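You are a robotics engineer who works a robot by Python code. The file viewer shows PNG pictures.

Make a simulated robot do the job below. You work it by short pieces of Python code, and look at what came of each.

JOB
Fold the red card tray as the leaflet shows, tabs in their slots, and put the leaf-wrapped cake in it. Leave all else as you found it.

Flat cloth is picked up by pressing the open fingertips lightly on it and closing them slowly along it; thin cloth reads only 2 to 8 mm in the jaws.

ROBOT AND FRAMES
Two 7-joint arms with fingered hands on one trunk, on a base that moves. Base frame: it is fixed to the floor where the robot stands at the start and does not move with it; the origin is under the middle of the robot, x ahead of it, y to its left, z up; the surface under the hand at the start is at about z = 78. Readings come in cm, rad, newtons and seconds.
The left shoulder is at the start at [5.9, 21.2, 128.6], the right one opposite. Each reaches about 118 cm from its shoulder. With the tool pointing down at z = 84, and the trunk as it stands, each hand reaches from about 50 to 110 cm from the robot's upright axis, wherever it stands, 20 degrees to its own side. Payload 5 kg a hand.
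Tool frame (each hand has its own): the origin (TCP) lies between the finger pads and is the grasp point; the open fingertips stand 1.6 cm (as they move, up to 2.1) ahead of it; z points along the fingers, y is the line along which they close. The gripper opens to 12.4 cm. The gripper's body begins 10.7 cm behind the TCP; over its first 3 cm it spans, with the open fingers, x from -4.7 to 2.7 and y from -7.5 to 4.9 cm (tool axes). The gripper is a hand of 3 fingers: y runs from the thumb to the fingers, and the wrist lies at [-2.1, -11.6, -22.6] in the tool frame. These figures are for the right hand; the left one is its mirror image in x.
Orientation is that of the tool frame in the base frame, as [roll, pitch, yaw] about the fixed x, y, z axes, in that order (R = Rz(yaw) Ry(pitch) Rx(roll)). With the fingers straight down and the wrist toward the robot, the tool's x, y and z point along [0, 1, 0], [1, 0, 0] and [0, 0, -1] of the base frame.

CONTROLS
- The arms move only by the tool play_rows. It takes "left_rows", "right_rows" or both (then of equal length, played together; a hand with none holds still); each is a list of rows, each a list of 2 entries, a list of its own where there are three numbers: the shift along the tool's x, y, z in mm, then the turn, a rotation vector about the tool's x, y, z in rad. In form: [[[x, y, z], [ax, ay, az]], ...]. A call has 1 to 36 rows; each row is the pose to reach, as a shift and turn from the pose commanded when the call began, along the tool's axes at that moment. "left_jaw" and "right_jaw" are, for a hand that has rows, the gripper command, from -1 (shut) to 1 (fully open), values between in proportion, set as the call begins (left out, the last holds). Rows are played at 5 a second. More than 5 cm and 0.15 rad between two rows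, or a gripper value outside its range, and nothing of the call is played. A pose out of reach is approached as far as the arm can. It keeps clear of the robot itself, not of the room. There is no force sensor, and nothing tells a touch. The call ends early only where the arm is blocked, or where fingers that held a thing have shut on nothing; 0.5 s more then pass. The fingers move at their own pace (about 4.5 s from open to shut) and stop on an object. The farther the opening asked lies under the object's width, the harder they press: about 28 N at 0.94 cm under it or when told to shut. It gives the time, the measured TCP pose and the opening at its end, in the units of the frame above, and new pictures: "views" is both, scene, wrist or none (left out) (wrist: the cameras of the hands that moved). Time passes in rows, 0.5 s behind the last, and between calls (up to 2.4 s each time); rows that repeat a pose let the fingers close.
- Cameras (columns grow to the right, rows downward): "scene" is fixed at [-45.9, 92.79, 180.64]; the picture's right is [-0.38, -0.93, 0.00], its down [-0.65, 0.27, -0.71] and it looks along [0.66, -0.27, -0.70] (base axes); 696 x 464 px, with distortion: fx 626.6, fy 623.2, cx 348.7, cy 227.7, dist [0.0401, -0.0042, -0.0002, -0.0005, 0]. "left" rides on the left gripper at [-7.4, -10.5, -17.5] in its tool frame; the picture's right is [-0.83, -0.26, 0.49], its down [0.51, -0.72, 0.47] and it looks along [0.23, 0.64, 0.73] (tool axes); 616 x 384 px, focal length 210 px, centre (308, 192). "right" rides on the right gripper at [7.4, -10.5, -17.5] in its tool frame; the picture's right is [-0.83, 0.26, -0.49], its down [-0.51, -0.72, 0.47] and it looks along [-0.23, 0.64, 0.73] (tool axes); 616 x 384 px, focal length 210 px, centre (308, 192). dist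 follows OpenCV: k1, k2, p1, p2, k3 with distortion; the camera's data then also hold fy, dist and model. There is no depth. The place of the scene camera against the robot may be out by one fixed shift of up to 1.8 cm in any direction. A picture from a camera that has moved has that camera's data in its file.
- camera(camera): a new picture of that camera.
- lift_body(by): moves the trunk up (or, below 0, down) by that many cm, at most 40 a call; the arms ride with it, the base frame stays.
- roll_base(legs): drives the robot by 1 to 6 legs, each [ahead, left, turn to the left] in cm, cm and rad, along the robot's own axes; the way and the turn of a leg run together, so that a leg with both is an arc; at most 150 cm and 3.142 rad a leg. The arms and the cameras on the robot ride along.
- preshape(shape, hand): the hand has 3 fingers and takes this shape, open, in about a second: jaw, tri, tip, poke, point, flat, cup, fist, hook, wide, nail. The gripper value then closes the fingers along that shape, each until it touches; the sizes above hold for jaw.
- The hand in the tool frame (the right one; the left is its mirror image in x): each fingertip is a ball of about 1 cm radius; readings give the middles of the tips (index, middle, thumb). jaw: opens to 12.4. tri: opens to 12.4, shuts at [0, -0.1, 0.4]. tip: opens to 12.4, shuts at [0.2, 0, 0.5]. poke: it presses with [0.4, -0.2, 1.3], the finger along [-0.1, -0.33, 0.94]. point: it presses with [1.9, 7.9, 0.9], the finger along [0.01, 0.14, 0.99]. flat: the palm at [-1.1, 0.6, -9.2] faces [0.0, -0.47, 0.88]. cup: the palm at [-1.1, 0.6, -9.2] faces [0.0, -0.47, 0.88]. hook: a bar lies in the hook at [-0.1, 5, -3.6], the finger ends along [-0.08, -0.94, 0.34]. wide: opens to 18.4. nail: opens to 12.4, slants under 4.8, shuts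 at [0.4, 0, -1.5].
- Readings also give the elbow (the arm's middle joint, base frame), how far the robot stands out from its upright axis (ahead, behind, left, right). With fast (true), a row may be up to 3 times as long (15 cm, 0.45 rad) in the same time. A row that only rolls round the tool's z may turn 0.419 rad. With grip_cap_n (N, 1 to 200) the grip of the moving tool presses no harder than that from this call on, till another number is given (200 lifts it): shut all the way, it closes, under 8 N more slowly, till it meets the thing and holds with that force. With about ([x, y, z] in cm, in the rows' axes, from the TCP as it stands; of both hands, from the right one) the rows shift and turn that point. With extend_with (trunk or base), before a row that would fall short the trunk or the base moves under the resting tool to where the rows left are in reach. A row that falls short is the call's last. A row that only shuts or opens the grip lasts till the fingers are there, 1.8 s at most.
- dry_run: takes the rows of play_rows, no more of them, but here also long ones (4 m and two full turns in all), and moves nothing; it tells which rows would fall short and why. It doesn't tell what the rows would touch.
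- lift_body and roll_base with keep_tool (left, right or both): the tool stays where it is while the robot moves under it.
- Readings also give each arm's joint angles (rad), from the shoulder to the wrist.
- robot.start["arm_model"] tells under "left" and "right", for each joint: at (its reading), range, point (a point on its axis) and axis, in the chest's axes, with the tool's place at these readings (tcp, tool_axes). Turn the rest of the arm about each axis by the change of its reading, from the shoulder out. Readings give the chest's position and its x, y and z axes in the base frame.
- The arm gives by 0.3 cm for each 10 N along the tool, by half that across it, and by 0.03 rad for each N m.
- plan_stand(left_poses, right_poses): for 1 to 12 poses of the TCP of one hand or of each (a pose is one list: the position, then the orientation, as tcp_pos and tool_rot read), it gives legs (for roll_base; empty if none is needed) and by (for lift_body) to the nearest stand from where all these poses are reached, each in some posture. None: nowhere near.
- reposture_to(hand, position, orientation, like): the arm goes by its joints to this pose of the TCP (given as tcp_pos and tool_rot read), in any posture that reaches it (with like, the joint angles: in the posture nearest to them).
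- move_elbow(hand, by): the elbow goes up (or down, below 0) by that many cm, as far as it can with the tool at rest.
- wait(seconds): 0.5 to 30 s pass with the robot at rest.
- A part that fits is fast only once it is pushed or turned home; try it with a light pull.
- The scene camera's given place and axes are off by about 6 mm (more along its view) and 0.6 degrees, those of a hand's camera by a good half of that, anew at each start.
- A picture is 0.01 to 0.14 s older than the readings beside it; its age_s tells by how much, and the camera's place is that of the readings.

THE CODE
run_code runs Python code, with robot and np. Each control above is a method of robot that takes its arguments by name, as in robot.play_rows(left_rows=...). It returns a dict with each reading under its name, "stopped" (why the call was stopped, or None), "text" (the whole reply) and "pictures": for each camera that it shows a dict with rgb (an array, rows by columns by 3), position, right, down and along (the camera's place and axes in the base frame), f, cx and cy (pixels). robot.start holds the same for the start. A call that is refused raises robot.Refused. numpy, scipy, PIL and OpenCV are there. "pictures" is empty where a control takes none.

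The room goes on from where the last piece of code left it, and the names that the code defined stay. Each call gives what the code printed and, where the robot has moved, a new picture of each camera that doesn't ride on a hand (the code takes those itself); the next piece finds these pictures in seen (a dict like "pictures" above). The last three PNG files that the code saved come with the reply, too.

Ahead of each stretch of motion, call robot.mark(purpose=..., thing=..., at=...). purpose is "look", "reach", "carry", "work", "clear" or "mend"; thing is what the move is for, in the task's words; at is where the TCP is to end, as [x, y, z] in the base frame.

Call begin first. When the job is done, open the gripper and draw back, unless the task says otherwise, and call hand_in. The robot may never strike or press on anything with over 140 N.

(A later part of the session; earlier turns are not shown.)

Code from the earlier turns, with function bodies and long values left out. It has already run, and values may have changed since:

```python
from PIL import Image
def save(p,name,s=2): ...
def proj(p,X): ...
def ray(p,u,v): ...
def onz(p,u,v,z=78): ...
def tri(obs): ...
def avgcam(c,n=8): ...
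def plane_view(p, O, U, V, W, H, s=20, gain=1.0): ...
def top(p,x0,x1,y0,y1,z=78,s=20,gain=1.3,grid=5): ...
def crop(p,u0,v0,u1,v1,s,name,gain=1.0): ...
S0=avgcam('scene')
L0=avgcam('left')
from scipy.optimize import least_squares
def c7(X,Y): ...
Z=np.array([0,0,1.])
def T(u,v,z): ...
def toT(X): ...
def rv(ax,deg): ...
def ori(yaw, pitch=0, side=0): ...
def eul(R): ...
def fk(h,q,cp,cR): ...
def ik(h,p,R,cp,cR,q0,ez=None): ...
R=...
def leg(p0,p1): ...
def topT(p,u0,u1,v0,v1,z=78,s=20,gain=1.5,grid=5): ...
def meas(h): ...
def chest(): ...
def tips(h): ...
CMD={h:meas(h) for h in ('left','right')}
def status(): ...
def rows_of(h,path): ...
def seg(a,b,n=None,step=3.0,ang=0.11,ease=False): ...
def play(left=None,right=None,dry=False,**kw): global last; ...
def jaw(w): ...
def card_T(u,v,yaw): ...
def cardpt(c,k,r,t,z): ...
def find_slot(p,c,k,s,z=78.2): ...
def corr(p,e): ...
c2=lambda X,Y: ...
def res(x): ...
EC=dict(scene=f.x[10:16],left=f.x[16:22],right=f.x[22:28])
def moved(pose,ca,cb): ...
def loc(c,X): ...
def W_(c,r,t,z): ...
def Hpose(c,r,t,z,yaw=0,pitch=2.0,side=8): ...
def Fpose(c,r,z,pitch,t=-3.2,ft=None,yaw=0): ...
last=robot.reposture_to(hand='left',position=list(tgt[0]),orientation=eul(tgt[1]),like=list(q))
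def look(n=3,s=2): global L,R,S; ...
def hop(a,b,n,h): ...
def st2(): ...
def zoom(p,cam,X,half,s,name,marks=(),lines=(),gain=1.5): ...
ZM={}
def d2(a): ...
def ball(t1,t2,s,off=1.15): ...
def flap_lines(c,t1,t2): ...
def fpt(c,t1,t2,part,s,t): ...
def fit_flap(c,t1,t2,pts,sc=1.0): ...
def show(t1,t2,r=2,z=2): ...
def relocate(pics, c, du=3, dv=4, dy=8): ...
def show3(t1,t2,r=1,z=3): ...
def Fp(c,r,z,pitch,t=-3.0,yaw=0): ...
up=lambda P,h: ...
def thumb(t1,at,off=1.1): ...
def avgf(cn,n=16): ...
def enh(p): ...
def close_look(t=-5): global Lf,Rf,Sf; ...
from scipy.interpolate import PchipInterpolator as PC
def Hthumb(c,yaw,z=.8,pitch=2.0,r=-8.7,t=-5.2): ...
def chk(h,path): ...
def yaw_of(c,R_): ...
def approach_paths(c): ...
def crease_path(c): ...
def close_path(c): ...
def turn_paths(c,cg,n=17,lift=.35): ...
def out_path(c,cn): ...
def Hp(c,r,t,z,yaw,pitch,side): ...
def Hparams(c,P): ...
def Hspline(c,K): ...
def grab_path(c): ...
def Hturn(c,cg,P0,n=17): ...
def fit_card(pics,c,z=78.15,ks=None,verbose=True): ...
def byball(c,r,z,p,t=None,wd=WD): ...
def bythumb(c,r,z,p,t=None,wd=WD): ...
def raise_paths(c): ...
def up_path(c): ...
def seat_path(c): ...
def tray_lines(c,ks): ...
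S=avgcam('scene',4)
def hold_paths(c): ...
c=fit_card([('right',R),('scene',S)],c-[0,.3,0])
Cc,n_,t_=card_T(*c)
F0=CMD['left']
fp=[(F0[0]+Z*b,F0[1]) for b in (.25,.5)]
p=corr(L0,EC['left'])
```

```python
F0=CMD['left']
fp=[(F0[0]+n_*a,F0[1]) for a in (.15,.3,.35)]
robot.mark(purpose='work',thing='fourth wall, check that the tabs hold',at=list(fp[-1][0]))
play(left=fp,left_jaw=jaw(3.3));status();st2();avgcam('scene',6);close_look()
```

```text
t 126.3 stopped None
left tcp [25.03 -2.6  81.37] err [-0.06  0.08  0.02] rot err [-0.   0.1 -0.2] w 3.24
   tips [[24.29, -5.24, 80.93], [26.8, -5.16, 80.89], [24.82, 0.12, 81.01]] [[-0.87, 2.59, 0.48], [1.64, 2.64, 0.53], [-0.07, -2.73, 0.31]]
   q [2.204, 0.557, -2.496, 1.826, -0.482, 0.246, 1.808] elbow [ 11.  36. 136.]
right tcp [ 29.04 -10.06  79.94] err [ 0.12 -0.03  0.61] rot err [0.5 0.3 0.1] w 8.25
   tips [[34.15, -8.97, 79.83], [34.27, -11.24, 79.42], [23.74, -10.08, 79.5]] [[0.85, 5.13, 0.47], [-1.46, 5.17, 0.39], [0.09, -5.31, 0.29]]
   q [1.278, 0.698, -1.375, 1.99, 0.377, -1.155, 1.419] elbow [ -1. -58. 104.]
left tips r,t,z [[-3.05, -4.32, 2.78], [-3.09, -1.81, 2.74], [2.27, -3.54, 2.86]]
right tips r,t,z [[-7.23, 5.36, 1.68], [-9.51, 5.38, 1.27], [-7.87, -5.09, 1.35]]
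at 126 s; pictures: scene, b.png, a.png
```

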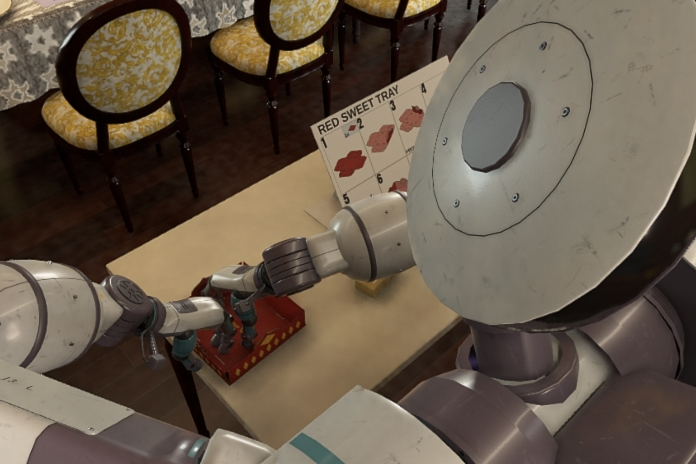

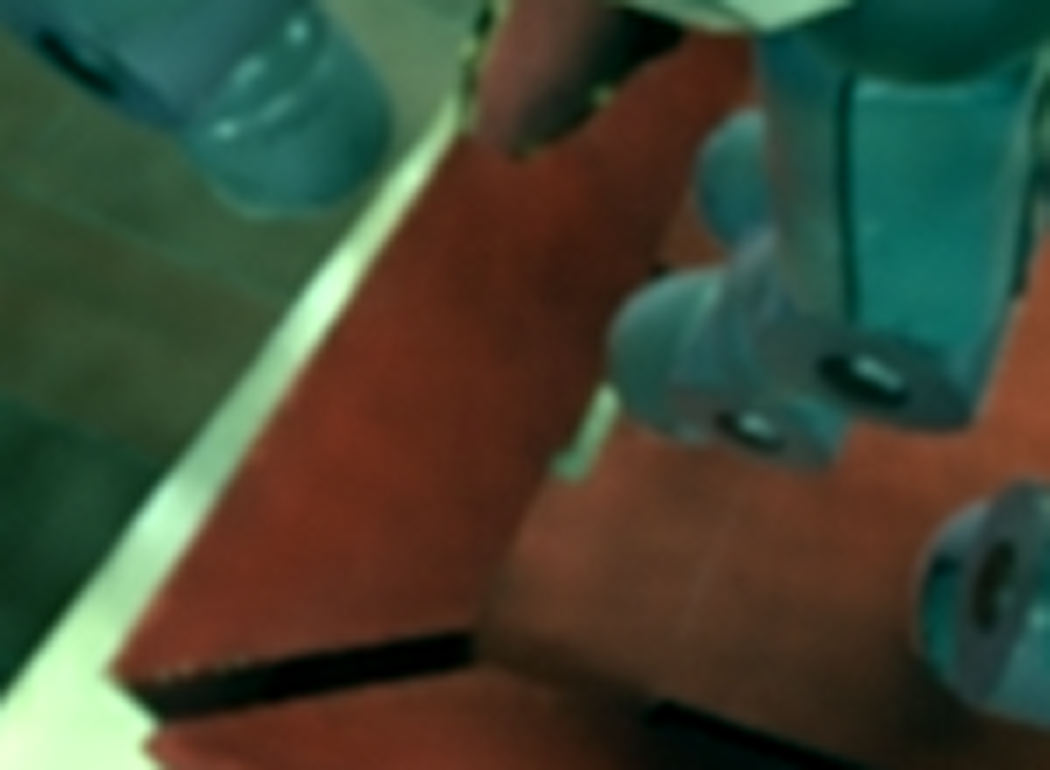

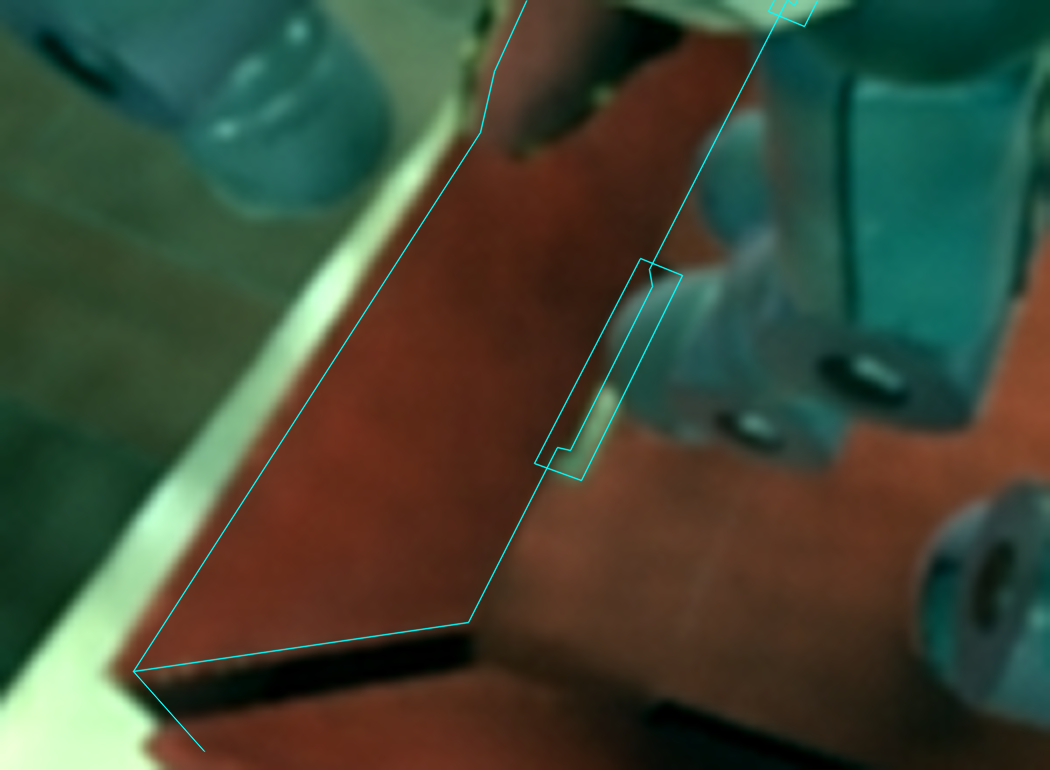

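```python
c=np.array([28.9,-11.6,2.9])
def Tparams(P):
    f=least_squares(lambda a:(ori(*a)-P[1]).ravel(),[yaw_of([0,0,0],P[1]),0,0]); return np.r_[toT(P[0]),f.x]
def Tspline(K):
    K=np.array(K,float); return [(T(*a[:3]),ori(*a[3:])) for a in PC(K[:,0],K[:,1:])(np.arange(1,int(K[-1,0])+1))]
s=Tparams(CMD['right']);sf=Tparams(CMD['left']);print(s,sf)
hp=Tspline([(0,*s),(2,s[0],s[1]-1.2,83.5,s[3],s[4],s[5]),(4,s[0]-.2,s[1]-3,88,s[3],2,11),(7,27,-21,90.5,0,2,9),(11,22.5,-38,90.5,-2,1,5),(16,18.6,-58,89,-5,0,1),(19,18.4,-61.3,86,-5.5,0,0)])
e=sf+[2.7,-7,0,0,0,0]
fp=Tspline([(0,*sf),(2,*sf),(5,*(sf+[1.5,-.7,0,0,0,0])),(11,*e),(12,*(e+[0,.8,.6,0,0,0])),(15,*(e+[-.5,1.5,7,0,6,0])),(19,24,4,91,sf[3],22,0),(23,19,19,92,sf[3],38,0)])
print(chk('left',fp),chk('right',hp))
r=play(left=fp,right=hp,dry=True);print(r['text']);assert 'every row' in r['text']
robot.mark(purpose='carry',thing='red card tray, back from the edge',at=list(fp[10][0]))
play(left=fp[:11],right=hp[:11]);assert not last['stopped']
robot.mark(purpose='reach',thing='leaf-wrapped cake',at=list(hp[-1][0]))
play(left=fp[11:],right=hp[11:],right_jaw=jaw(6.5));status();look()
zoom(S,'scene',W_(c,-14,1,1),(100,75),6,'c.png',gain=1.8);
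```

```text
[ 28.91934063 -10.02884953  79.33495059   1.80554161   2.4000128   12.00000085] [ 25.09021762  -2.67612779  81.35       -87.36066387   1.          -0.        ]
(np.float64(4.27), 0.072) (np.float64(4.87), 0.021)
every row is in reach
left fingertips at the last pose, as now bent (base frame): [[12.4, 106.4, 93.3], [14.7, 107.4, 93.3], [11.5, 110.7, 90.2]]
right fingertips at the last pose, as now bent (base frame): [[45.3, 35.9, 85.3], [46.0, 33.7, 85.4], [35.4, 32.4, 85.5]]
t 132.4 stopped None
left tcp [19.06 18.96 92.08] err [ 0.06 -0.04  0.08] rot err [ 0.2  0.2 -0.1] w 3.31
   tips [[18.3, 16.58, 93.29], [20.81, 16.63, 93.28], [18.93, 20.98, 90.13]] [[-0.87, 2.59, 0.48], [1.64, 2.64, 0.53], [-0.03, -2.8, 0.3]]
   q [1.845, 1.314, -2.0, 1.782, -0.115, 0.944, 1.107] elbow [-15.  58. 125.]
right tcp [ 18.59 -61.32  85.76] err [ 0.19 -0.02 -0.24] rot err [ 0.4  0.3 -0. ] w 6.53
   tips [[22.81, -60.95, 85.21], [22.62, -63.31, 85.22], [14.29, -60.88, 85.48]] [[0.76, 4.17, 0.53], [-1.6, 4.21, 0.5], [0.02, -4.32, 0.31]]
   q [1.194, 1.625, -1.307, 2.063, 0.768, -0.635, 0.977] elbow [-30. -78. 129.]
at 132 s; pictures: scene, a.png, b.png, c.png
```

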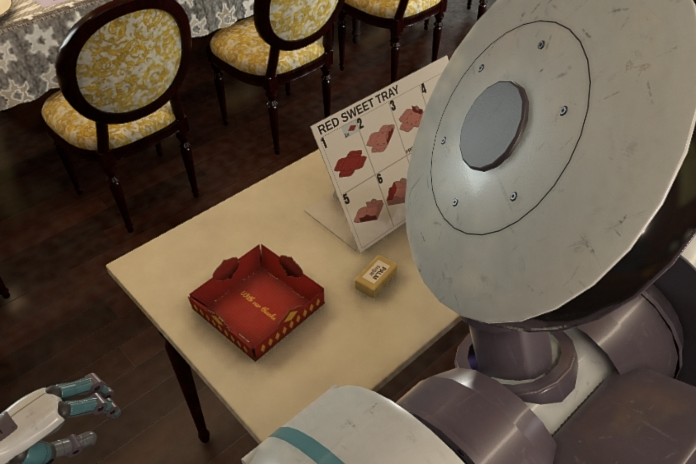

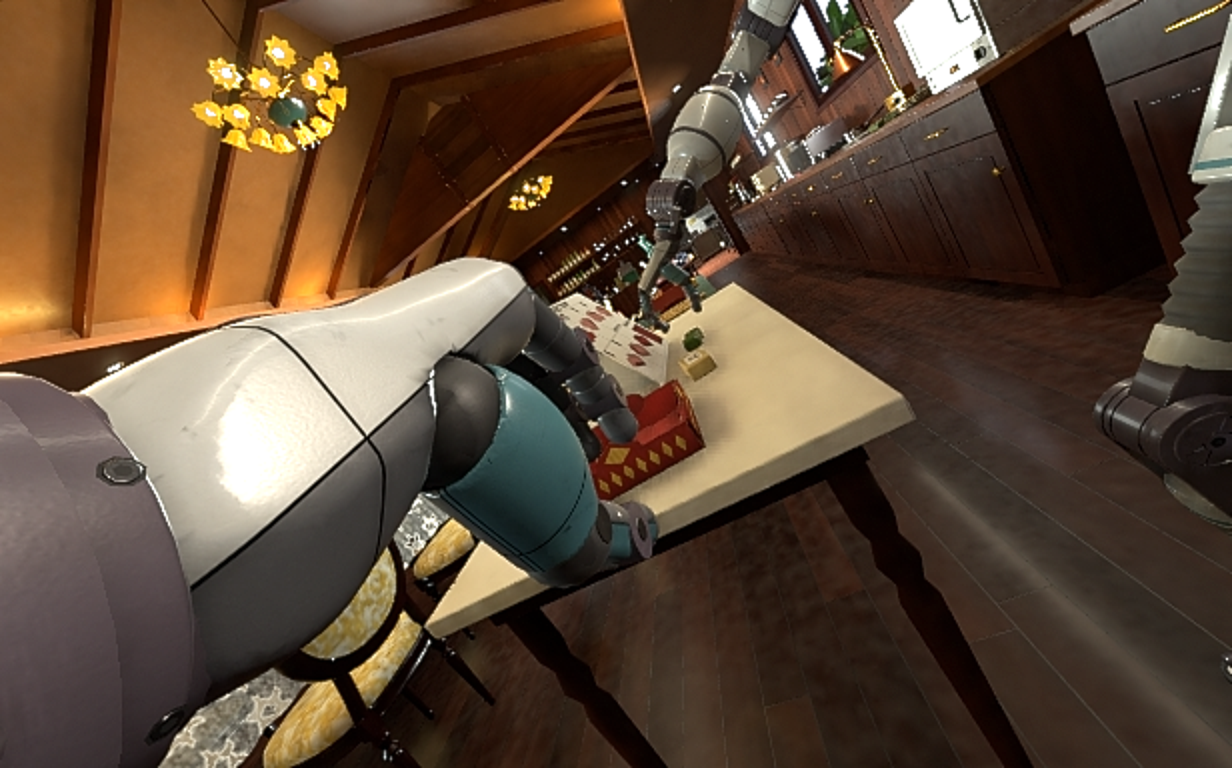

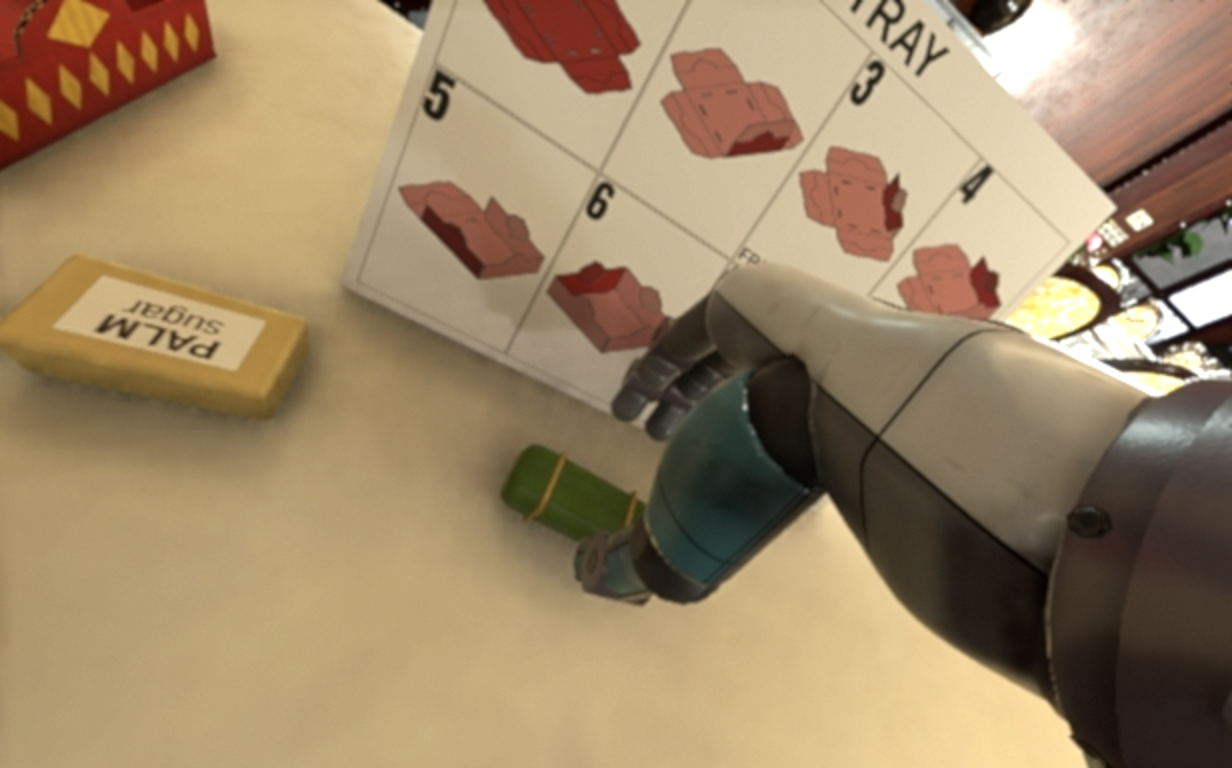

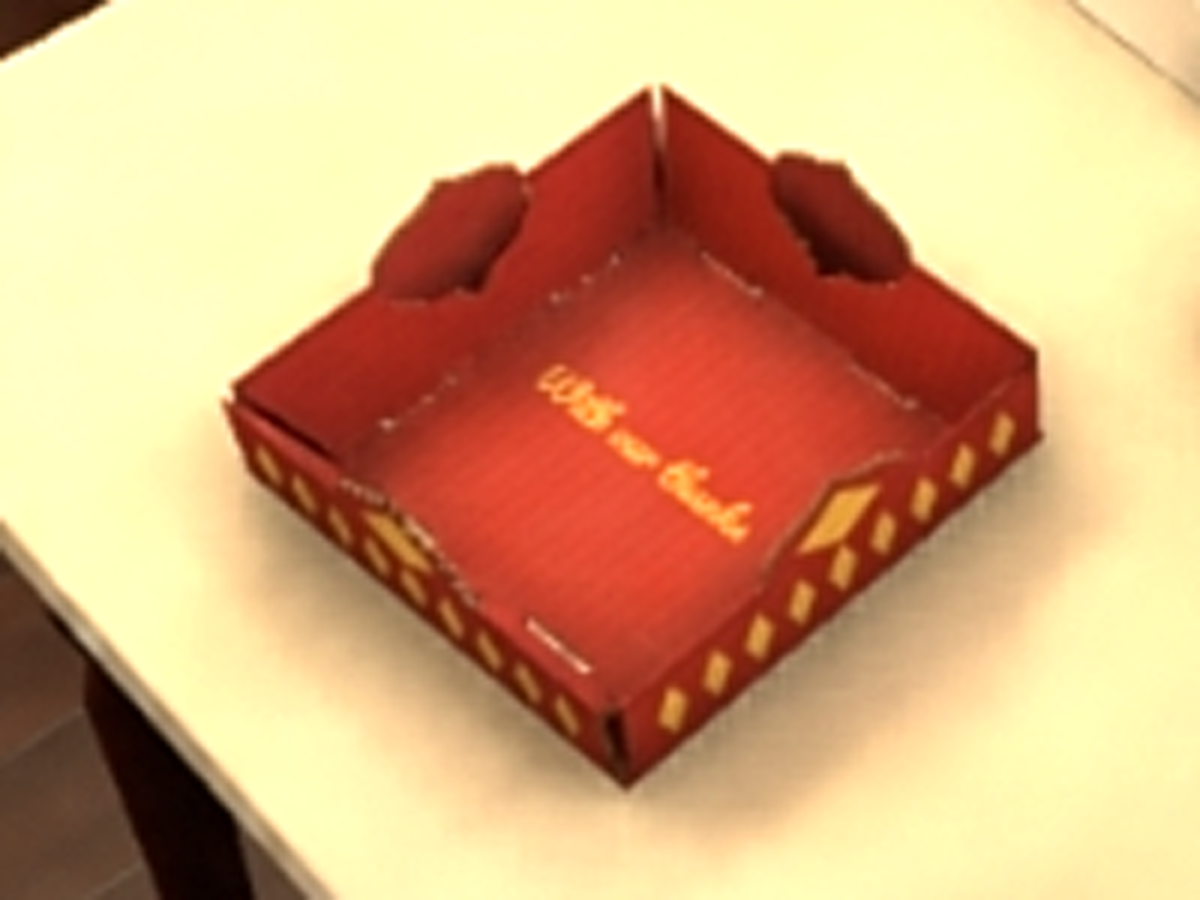

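```python
pr=corr(R,EC['right']);pl=corr(L0,EC['left'])
for a,b in [((563,454),(783,462)),((537,514),(835,513)),((635,494),(846,408))]:
    X,e=tri([(pr,*c2(*a)),(pl,*c2(*b))]);print(toT(X).round(2),np.round(e,2))
p,u0,v0,k=ZM['c.png']
P=[toT(onz(p,u0+(X+.5)/k-.5,v0+(Y+.5)/k-.5,z)) for X,Y,z in [(656,84,82.3),(1037,352,82.3),(626,789,78),(247,470,78),(1043,438,78)]];print(np.round(P,2))
ctr=(P[3]+P[4])/2; ctr2=(P[0]+P[2])/2; d=P[3]-P[2]; print(ctr,ctr2,np.degrees(np.arctan2(d[1],d[0])))
c=np.array([(ctr[0]+ctr2[0])/2+.17,(ctr[1]+ctr2[1])/2,np.degrees(np.arctan2(d[1],d[0]))])
Image.fromarray(np.hstack([topT(pr,10,30,-72,-50,z,s=28) for z in (78,80.7)])).save('a.png')
zoom(S,'scene',W_(c,-9.5,0,1),(100,75),6,'c.png',lines=tray_lines(c,range(4)),gain=1.8);
```

```text
[ 20.24 -59.14  81.54] [0.01 0.01]
[ 15.95 -58.46  82.66] [0.06 0.06]
[ 19.54 -64.19  81.81] [0.01 0.01]
[[ 40.22 -26.29  82.3 ]
 [ 21.65 -28.04  82.3 ]
 [ 19.8   -9.12  78.  ]
 [ 38.67  -7.4   78.  ]
 [ 21.4  -27.94  78.  ]]
[ 30.03659453 -17.6697949   78.        ] [ 30.01344108 -17.70371435  80.15      ] 5.212276392903798
at 132 s; pictures: a.png, c.png
```

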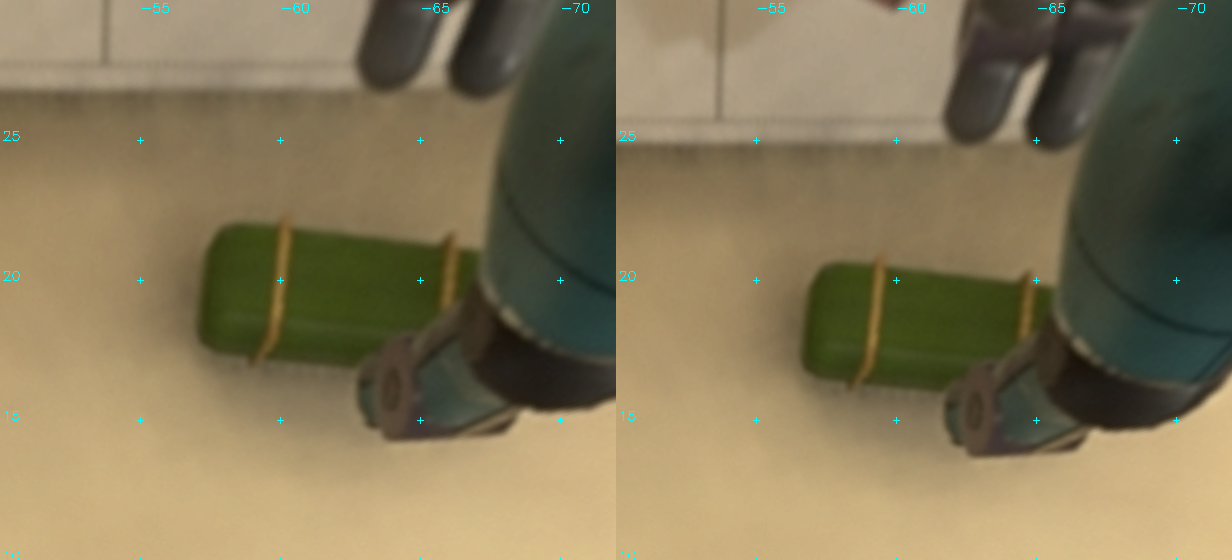

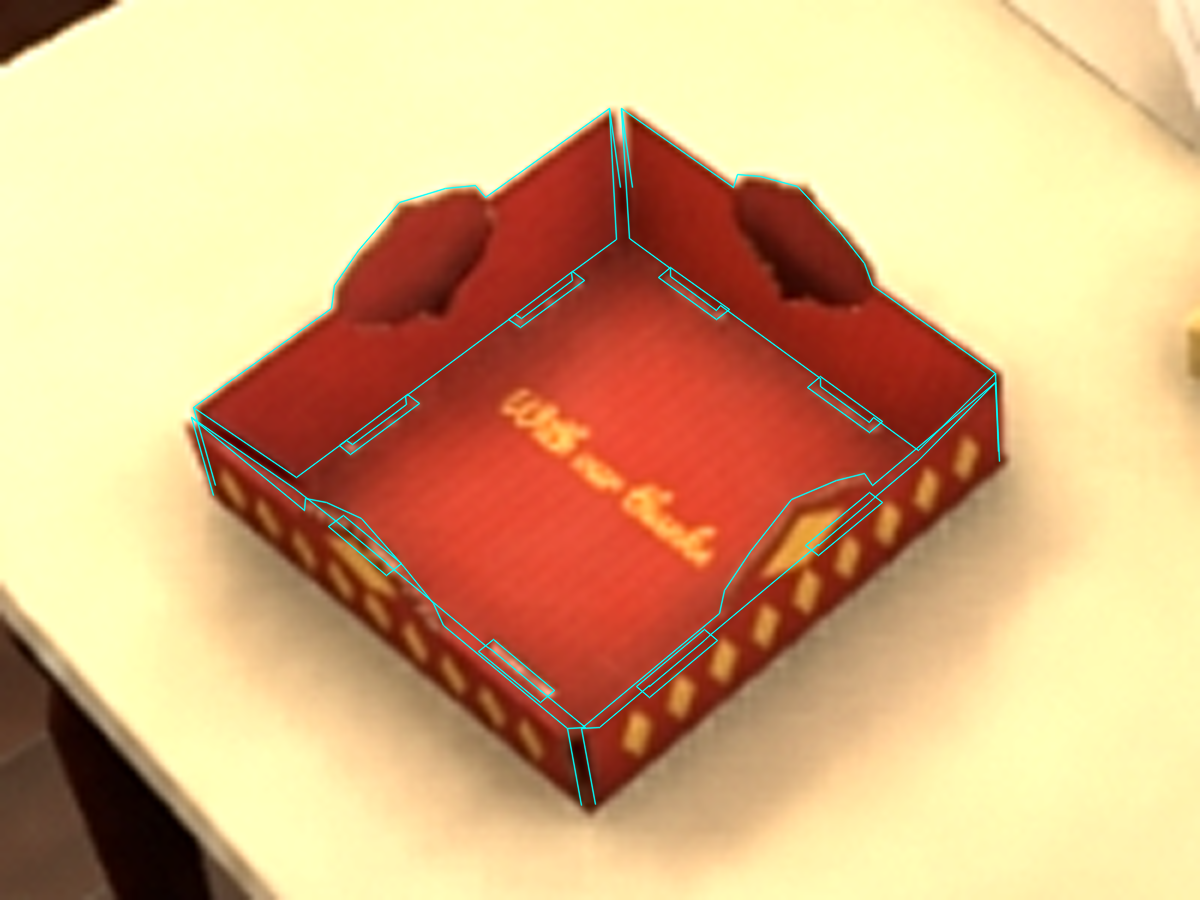

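```python
G=(T(18.4,-61.45,80.15),ori(-5.5,1,0))
robot.mark(purpose='reach',thing='leaf-wrapped cake',at=list(G[0]))
play(right=seg(CMD['right'],G,5,ease=True));assert not last['stopped']
play(right=[G],right_jaw=-1,grip_cap_n=8);status()
avgcam('scene',4);R=avgcam('right',2);crop(R,150,100,470,340,4,'a.png',1.5)
zg=last['right_tcp_pos'][2]
```

```text
t 136.6 stopped None
left tcp [19.08 18.98 92.07] err [ 0.08 -0.02  0.07] rot err [ 0.4  0.2 -0.1] w 3.31
   tips [[18.32, 16.6, 93.27], [20.83, 16.65, 93.26], [18.95, 21.01, 90.12]] [[-0.87, 2.59, 0.48], [1.64, 2.64, 0.53], [-0.03, -2.8, 0.3]]
   q [1.847, 1.312, -2.0, 1.782, -0.117, 0.944, 1.11] elbow [-15.  58. 125.]
right tcp [ 18.37 -61.38  79.91] err [-0.03  0.07 -0.24] rot err [ 0.3  0.1 -0.1] w 0.0
   tips [[19.03, -60.59, 79.31], [18.84, -63.02, 79.34], [17.43, -61.25, 79.52]] [[0.85, 0.57, 0.61], [-1.59, 0.61, 0.57], [0.04, -0.95, 0.38]]
   q [1.129, 1.566, -1.353, 2.0, 0.578, -0.565, 1.122] elbow [-27. -77. 126.]
at 137 s; pictures: scene, a.png
```

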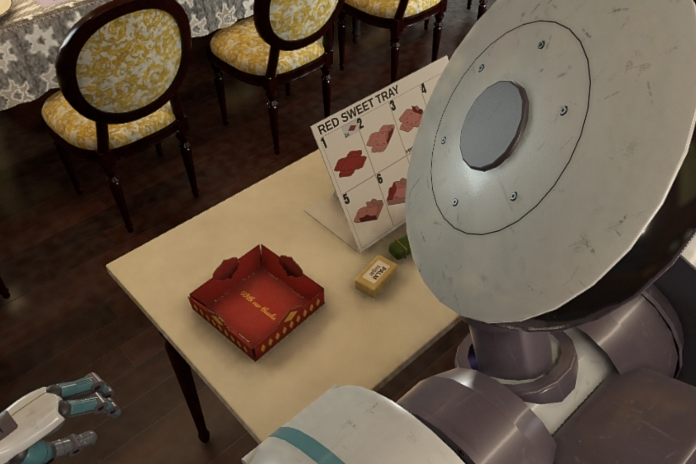

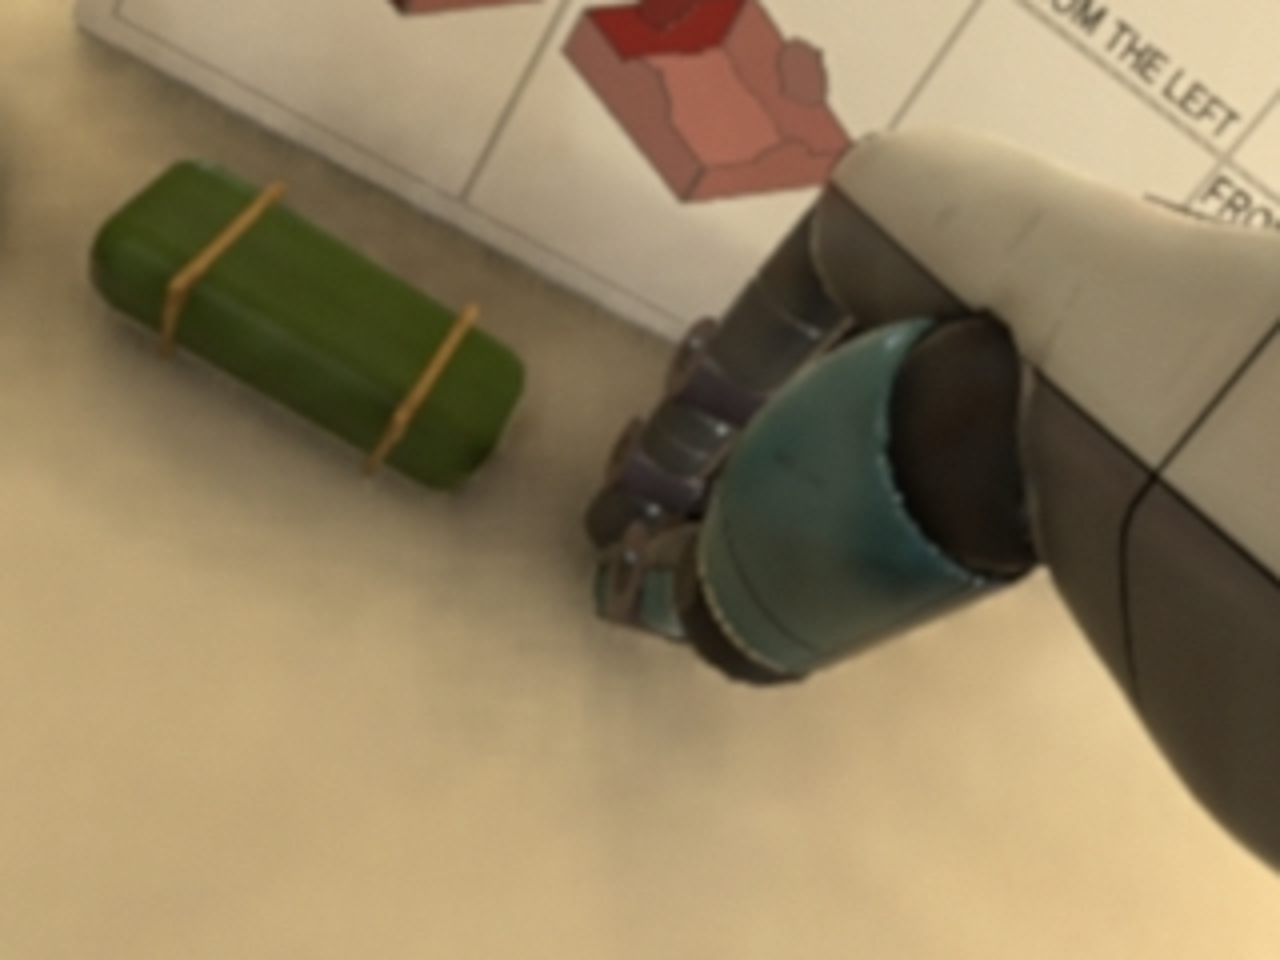

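```python
R=avgcam('right',6);S=avgcam('scene',8);L=avgcam('left',4);pr=corr(R,EC['right'])
c4=lambda X,Y:(150+(X+.5)/4-.5,100+(Y+.5)/4-.5)
for b,t,fq in [((166,355),(177,288),(279,186)),((369,474),(402,415),(473,307))]:
    B=onz(pr,*c4(*b),78.0)
    f=least_squares(lambda h:proj(pr,B+Z*h[0])-c4(*t),[3.]);h=f.x[0]
    print(toT(B).round(2),h.round(2),f.fun.round(1),toT(onz(pr,*c4(*fq),78+h)).round(2))
Image.fromarray(np.hstack([topT(pr,8,32,-66,-32,z,s=20) for z in (78,81)])).save('a.png')
Image.fromarray(np.hstack([zoom(q,'scene',T(20,-46,79),(50,45),7,None) for q in (S0,S)])).save('b.png')
zoom(L,'left',T(20,-52,79),(40,30),12,'c.png');
```

```text
[ 18.89 -49.17  78.  ] 2.84 [0.1 0. ] [ 22.65 -49.64  80.84]
[ 18.1  -54.49  78.  ] 3.15 [1.1 0.8] [ 21.74 -54.9   81.15]
at 137 s; pictures: a.png, b.png, c.png
```

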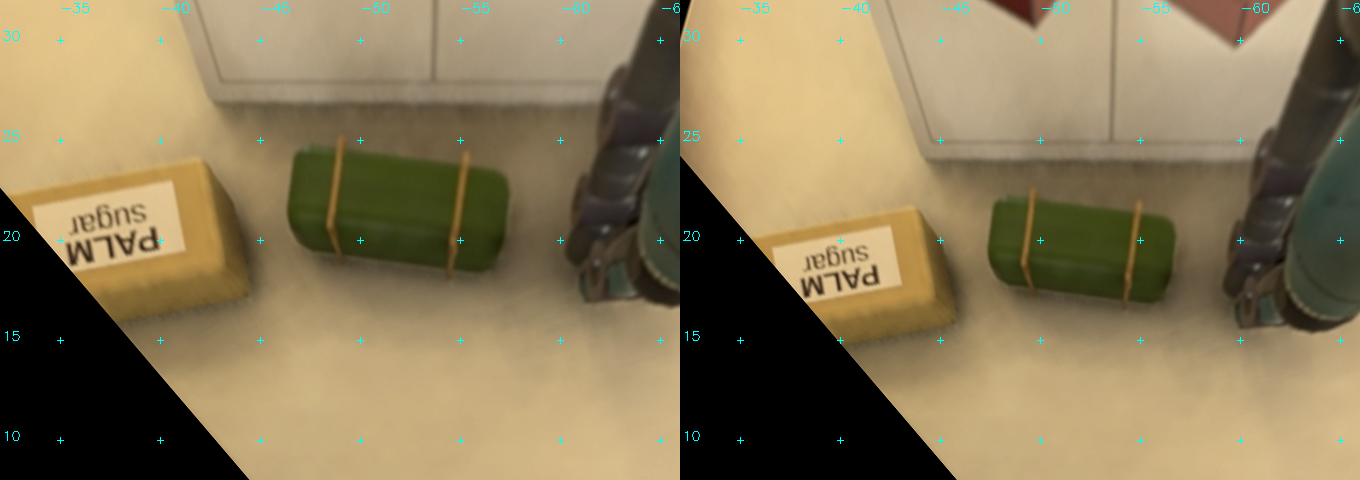

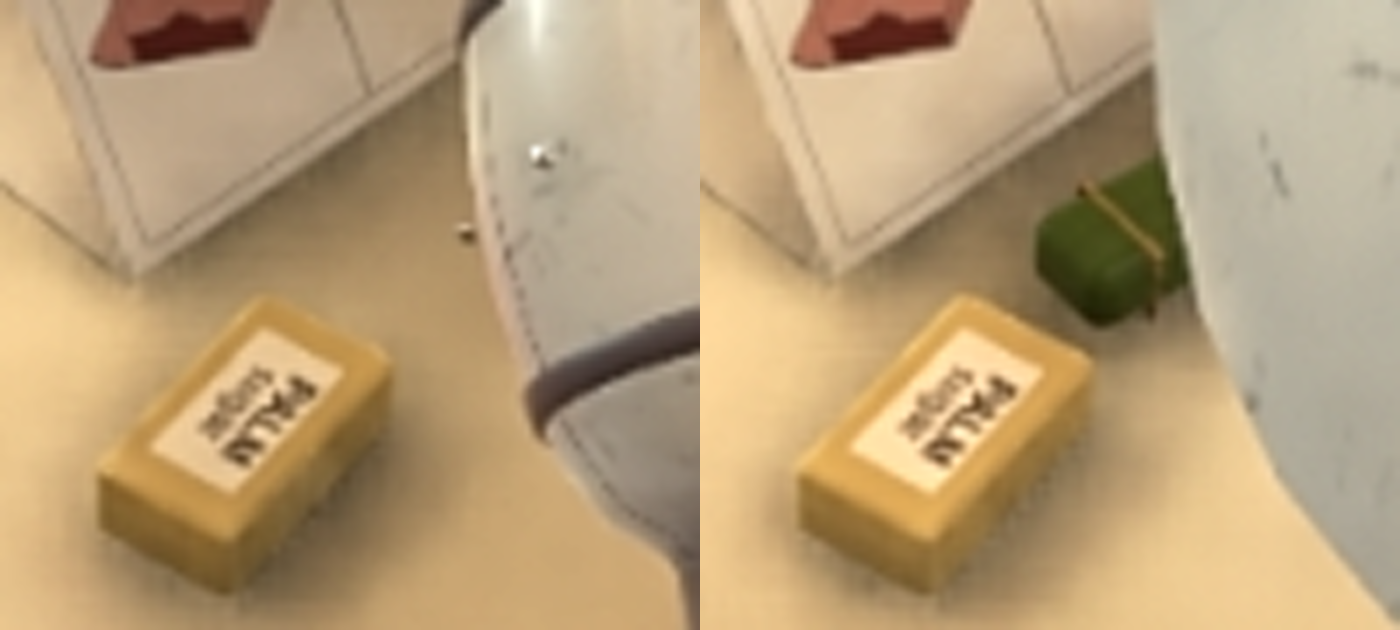

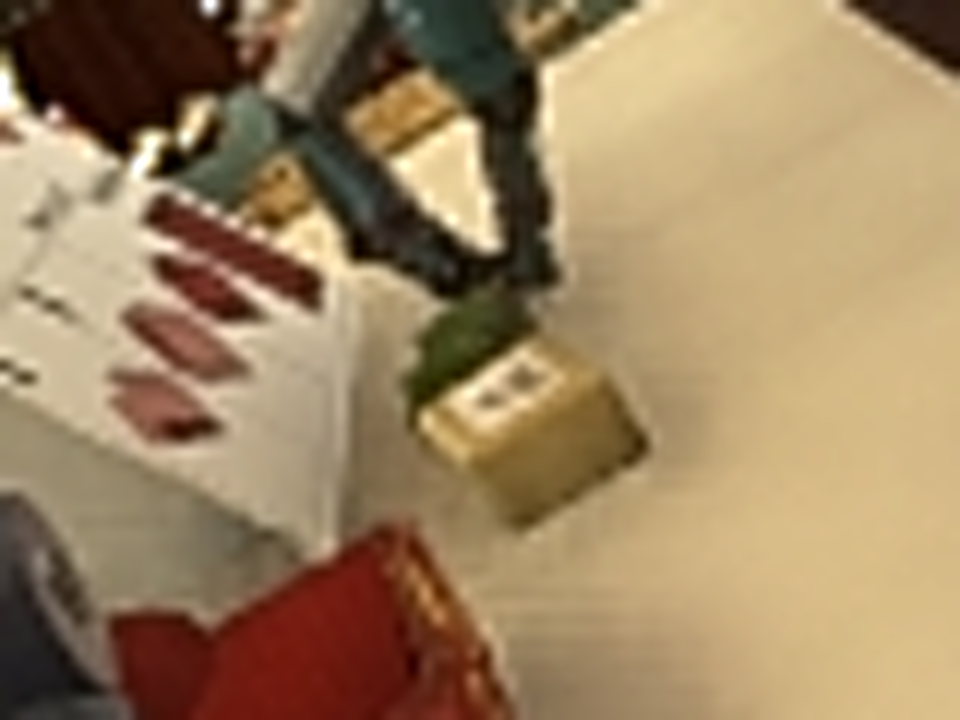

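```python
s=Tparams(CMD['right'])
hp=Tspline([(0,*s),(4,18.7,-60.3,84,-5.8,1,0),(9,20.3,-52.6,84.5,-7.4,1,0),(13,20.42,-51.85,80.25,-7.5,1,0)])
robot.mark(purpose='mend',thing='leaf-wrapped cake',at=list(hp[-1][0]))
play(right=hp,right_jaw=jaw(6));status()
avgcam('scene',4);R=avgcam('right',3);pr=corr(R,EC['right']);crop(R,150,100,470,340,4,'a.png',1.5)
Image.fromarray(np.hstack([topT(pr,8,32,-66,-32,z,s=20) for z in (78,81)])).save('b.png')
```

```text
t 140.0 stopped None
left tcp [19.1  18.98 92.08] err [ 0.1  -0.02  0.08] rot err [ 0.4  0.2 -0.1] w 3.31
   tips [[18.34, 16.59, 93.28], [20.85, 16.65, 93.27], [18.97, 21.01, 90.13]] [[-0.87, 2.59, 0.48], [1.64, 2.64, 0.53], [-0.03, -2.8, 0.3]]
   q [1.847, 1.312, -2.0, 1.782, -0.117, 0.944, 1.11] elbow [-15.  58. 125.]
right tcp [ 20.42 -51.87  80.  ] err [ 0.   -0.02 -0.25] rot err [ 0.3  0.1 -0.2] w 5.88
   tips [[24.55, -51.53, 79.55], [24.13, -53.97, 79.53], [16.36, -51.35, 79.57]] [[0.86, 4.05, 0.5], [-1.62, 3.94, 0.52], [0.0, -4.1, 0.38]]
   q [1.213, 1.433, -1.398, 2.1, 0.468, -0.803, 1.279] elbow [-23. -77. 122.]
at 140 s; pictures: scene, a.png, b.png
```

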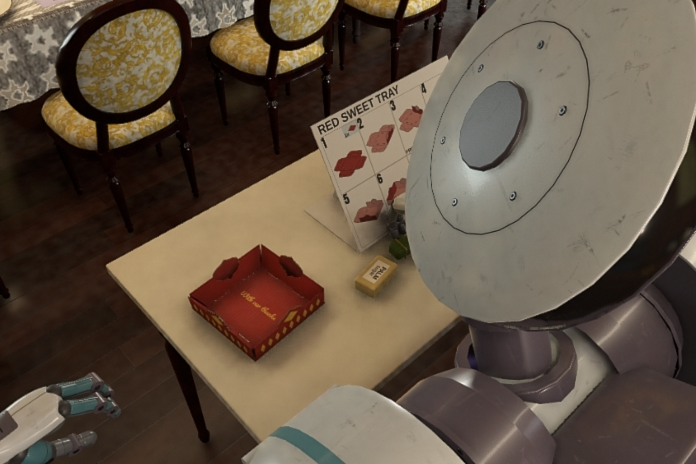

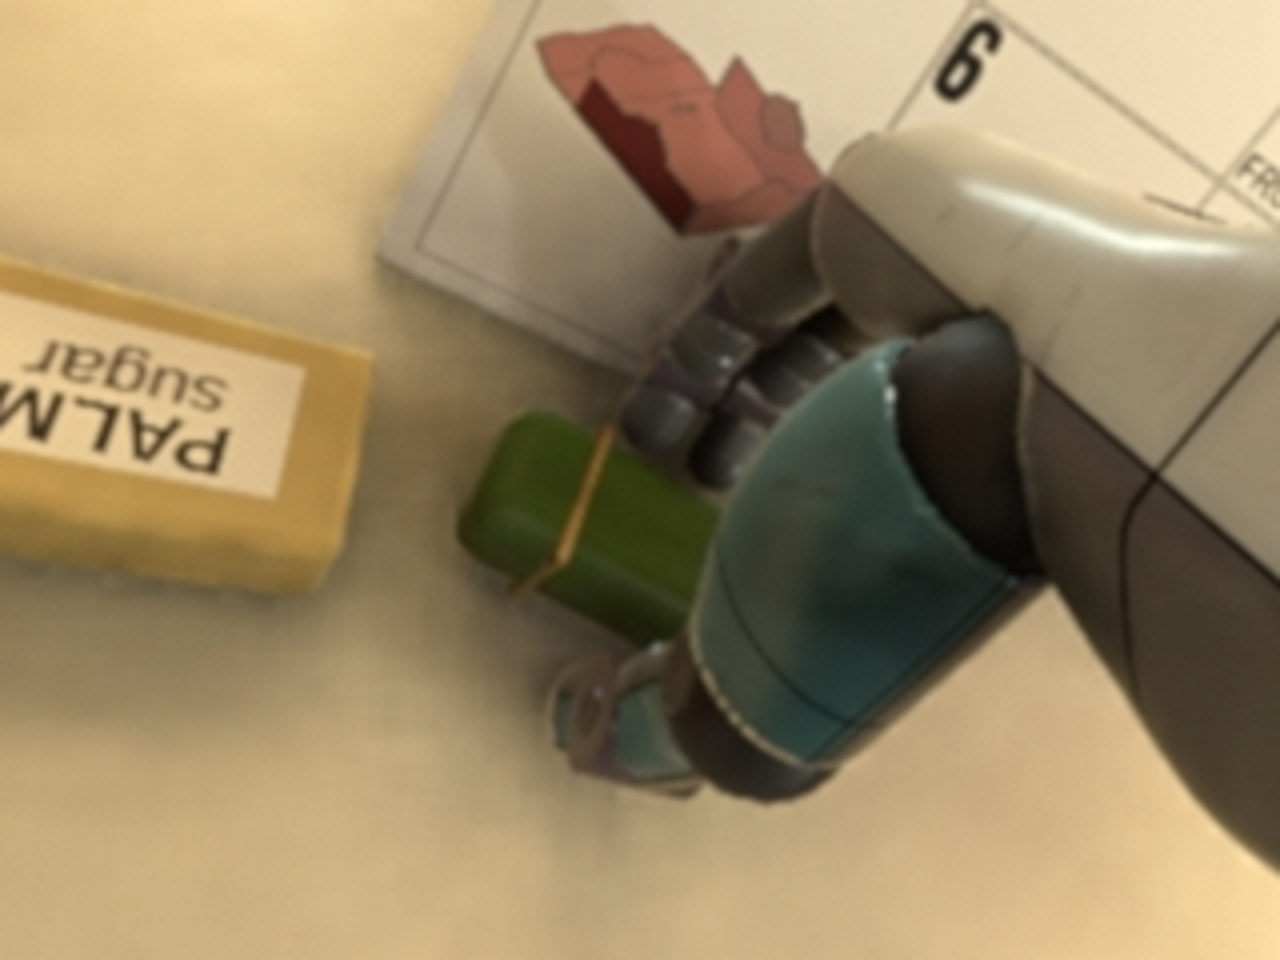

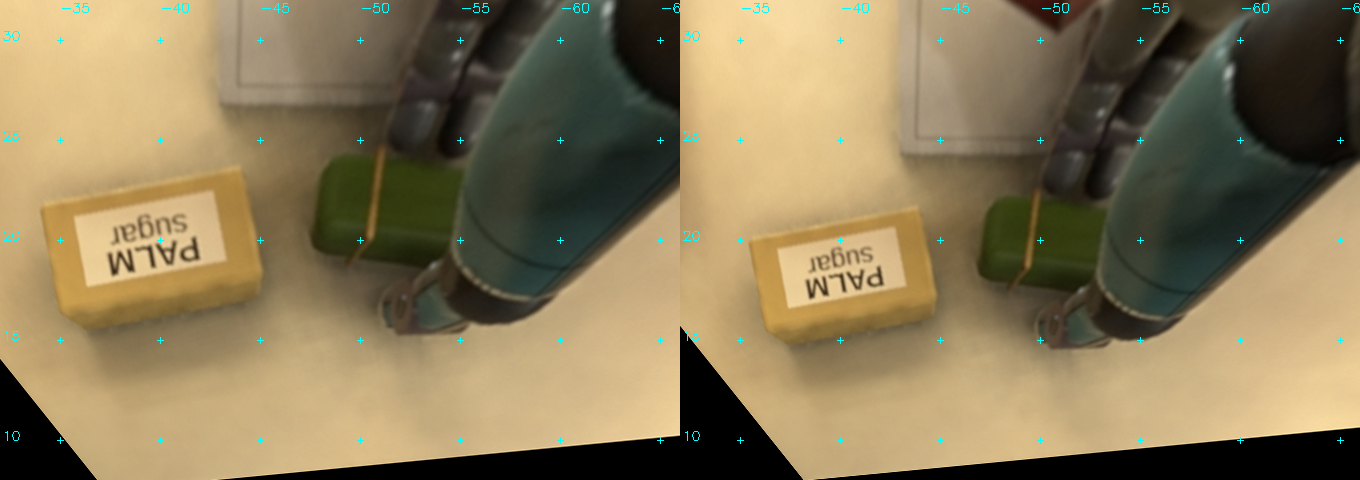

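```python
robot.mark(purpose='reach',thing='leaf-wrapped cake',at=list(CMD['right'][0]))
play(right=[CMD['right']],right_jaw=jaw(3.0),grip_cap_n=10);status()
zg=last['right_tcp_pos'][2]
avgcam('scene',4);R=avgcam('right',3);crop(R,150,100,470,340,4,'a.png',1.5)
```

```text
t 141.5 stopped None
left tcp [19.08 18.97 92.07] err [ 0.08 -0.03  0.07] rot err [ 0.4  0.2 -0.1] w 3.31
   tips [[18.33, 16.59, 93.27], [20.84, 16.64, 93.26], [18.95, 21.0, 90.12]] [[-0.87, 2.59, 0.48], [1.64, 2.64, 0.53], [-0.03, -2.8, 0.3]]
   q [1.847, 1.312, -2.0, 1.782, -0.117, 0.944, 1.11] elbow [-15.  58. 125.]
right tcp [ 20.41 -51.9   80.05] err [-0.01 -0.05 -0.2 ] rot err [ 0.3  0.1 -0.2] w 3.61
   tips [[23.28, -51.38, 79.59], [22.96, -53.85, 79.61], [17.56, -51.5, 79.71]] [[0.87, 2.78, 0.5], [-1.62, 2.77, 0.47], [0.03, -2.88, 0.3]]
   q [1.213, 1.435, -1.398, 2.1, 0.468, -0.803, 1.279] elbow [-23. -77. 122.]
at 141 s; pictures: scene, a.png
```

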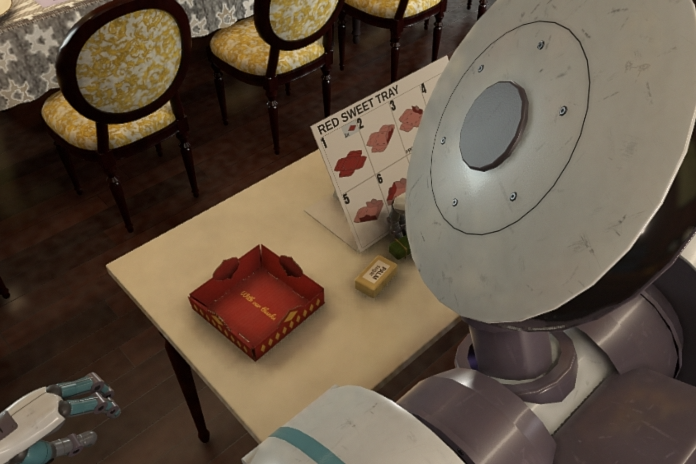

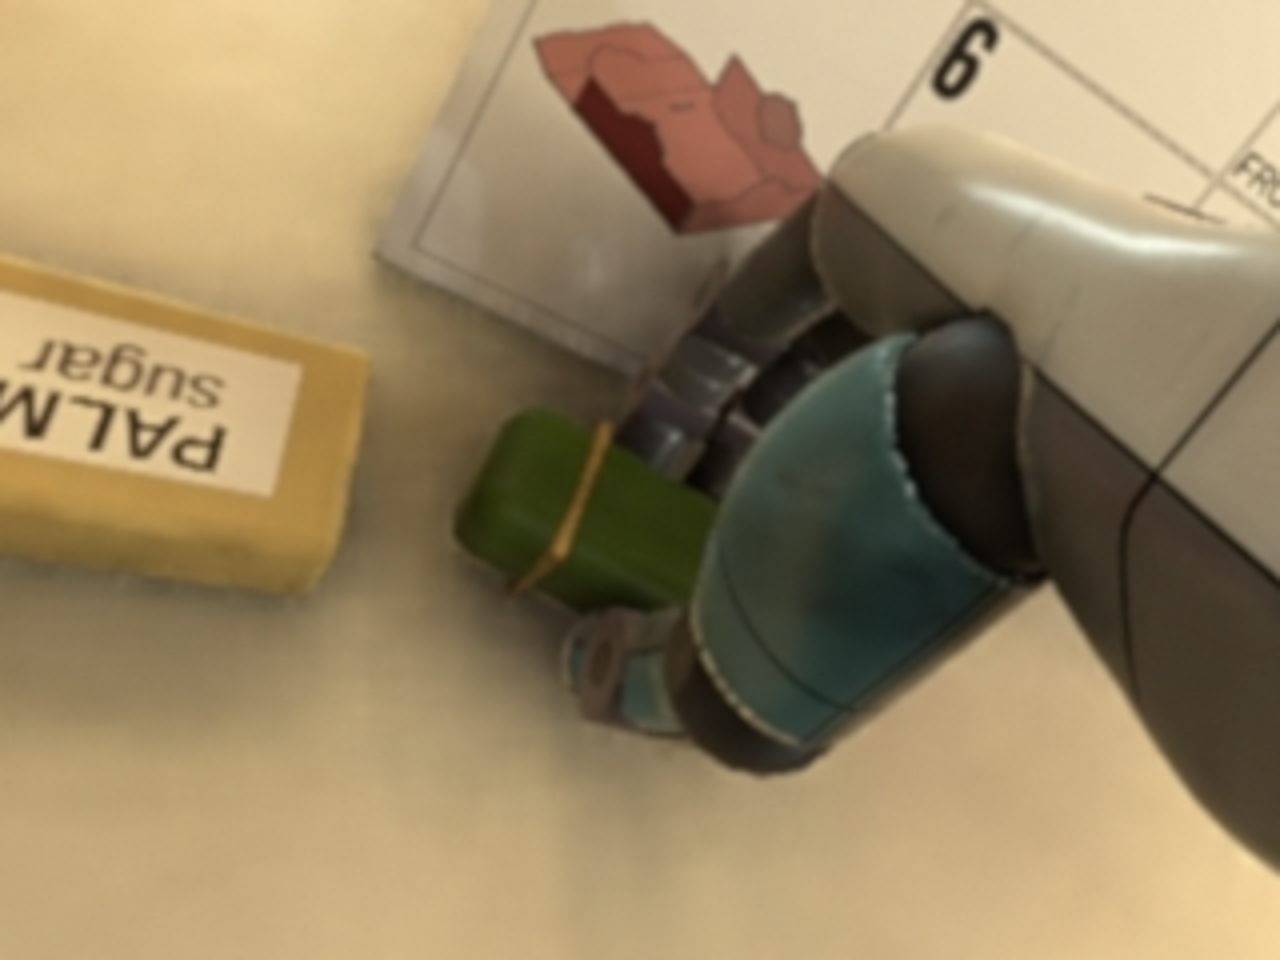

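```python
s=Tparams(CMD['right'])
hp=Tspline([(0,*s),(2,s[0],s[1],82.3,*s[3:]),(5,20.4,-49,87.8,-7,1,0),(9,22,-38,90,-3,1,0),(13,27,-25,90,2,1,0),(16,29.9,-18.3,88.3,5,1,0),(19,30.2,-17.5,83,5.2,1,0),(22,30.2,-17.5,80.38,5.2,1,0)])
print(chk('right',hp));r=play(right=hp,dry=True);assert 'every row' in r['text'],r['text']
robot.mark(purpose='carry',thing='leaf-wrapped cake',at=list(hp[-1][0]))
play(right=hp);status();look()
zoom(S,'scene',W_(c,-9.5,0,1),(100,75),6,'c.png',gain=1.8);
```

```text
(np.float64(3.71), 0.023)
t 146.3 stopped None
left tcp [19.1  18.98 92.07] err [ 0.1  -0.02  0.07] rot err [ 0.4  0.2 -0.1] w 3.31
   tips [[18.34, 16.59, 93.27], [20.85, 16.65, 93.26], [18.97, 21.01, 90.12]] [[-0.87, 2.59, 0.48], [1.64, 2.64, 0.53], [-0.03, -2.8, 0.3]]
   q [1.848, 1.314, -2.0, 1.784, -0.119, 0.944, 1.112] elbow [-15.  58. 125.]
right tcp [ 30.33 -17.48  80.26] err [ 0.13  0.02 -0.12] rot err [-0.   0.2 -0.1] w 3.59
   tips [[32.88, -16.35, 79.85], [33.25, -18.84, 79.83], [27.46, -17.71, 79.91]] [[0.89, 2.64, 0.46], [-1.62, 2.77, 0.47], [0.03, -2.88, 0.3]]
   q [1.349, 0.768, -1.414, 1.991, 0.433, -1.229, 1.243] elbow [ -0. -61. 108.]
at 146 s; pictures: scene, a.png, b.png, c.png
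```

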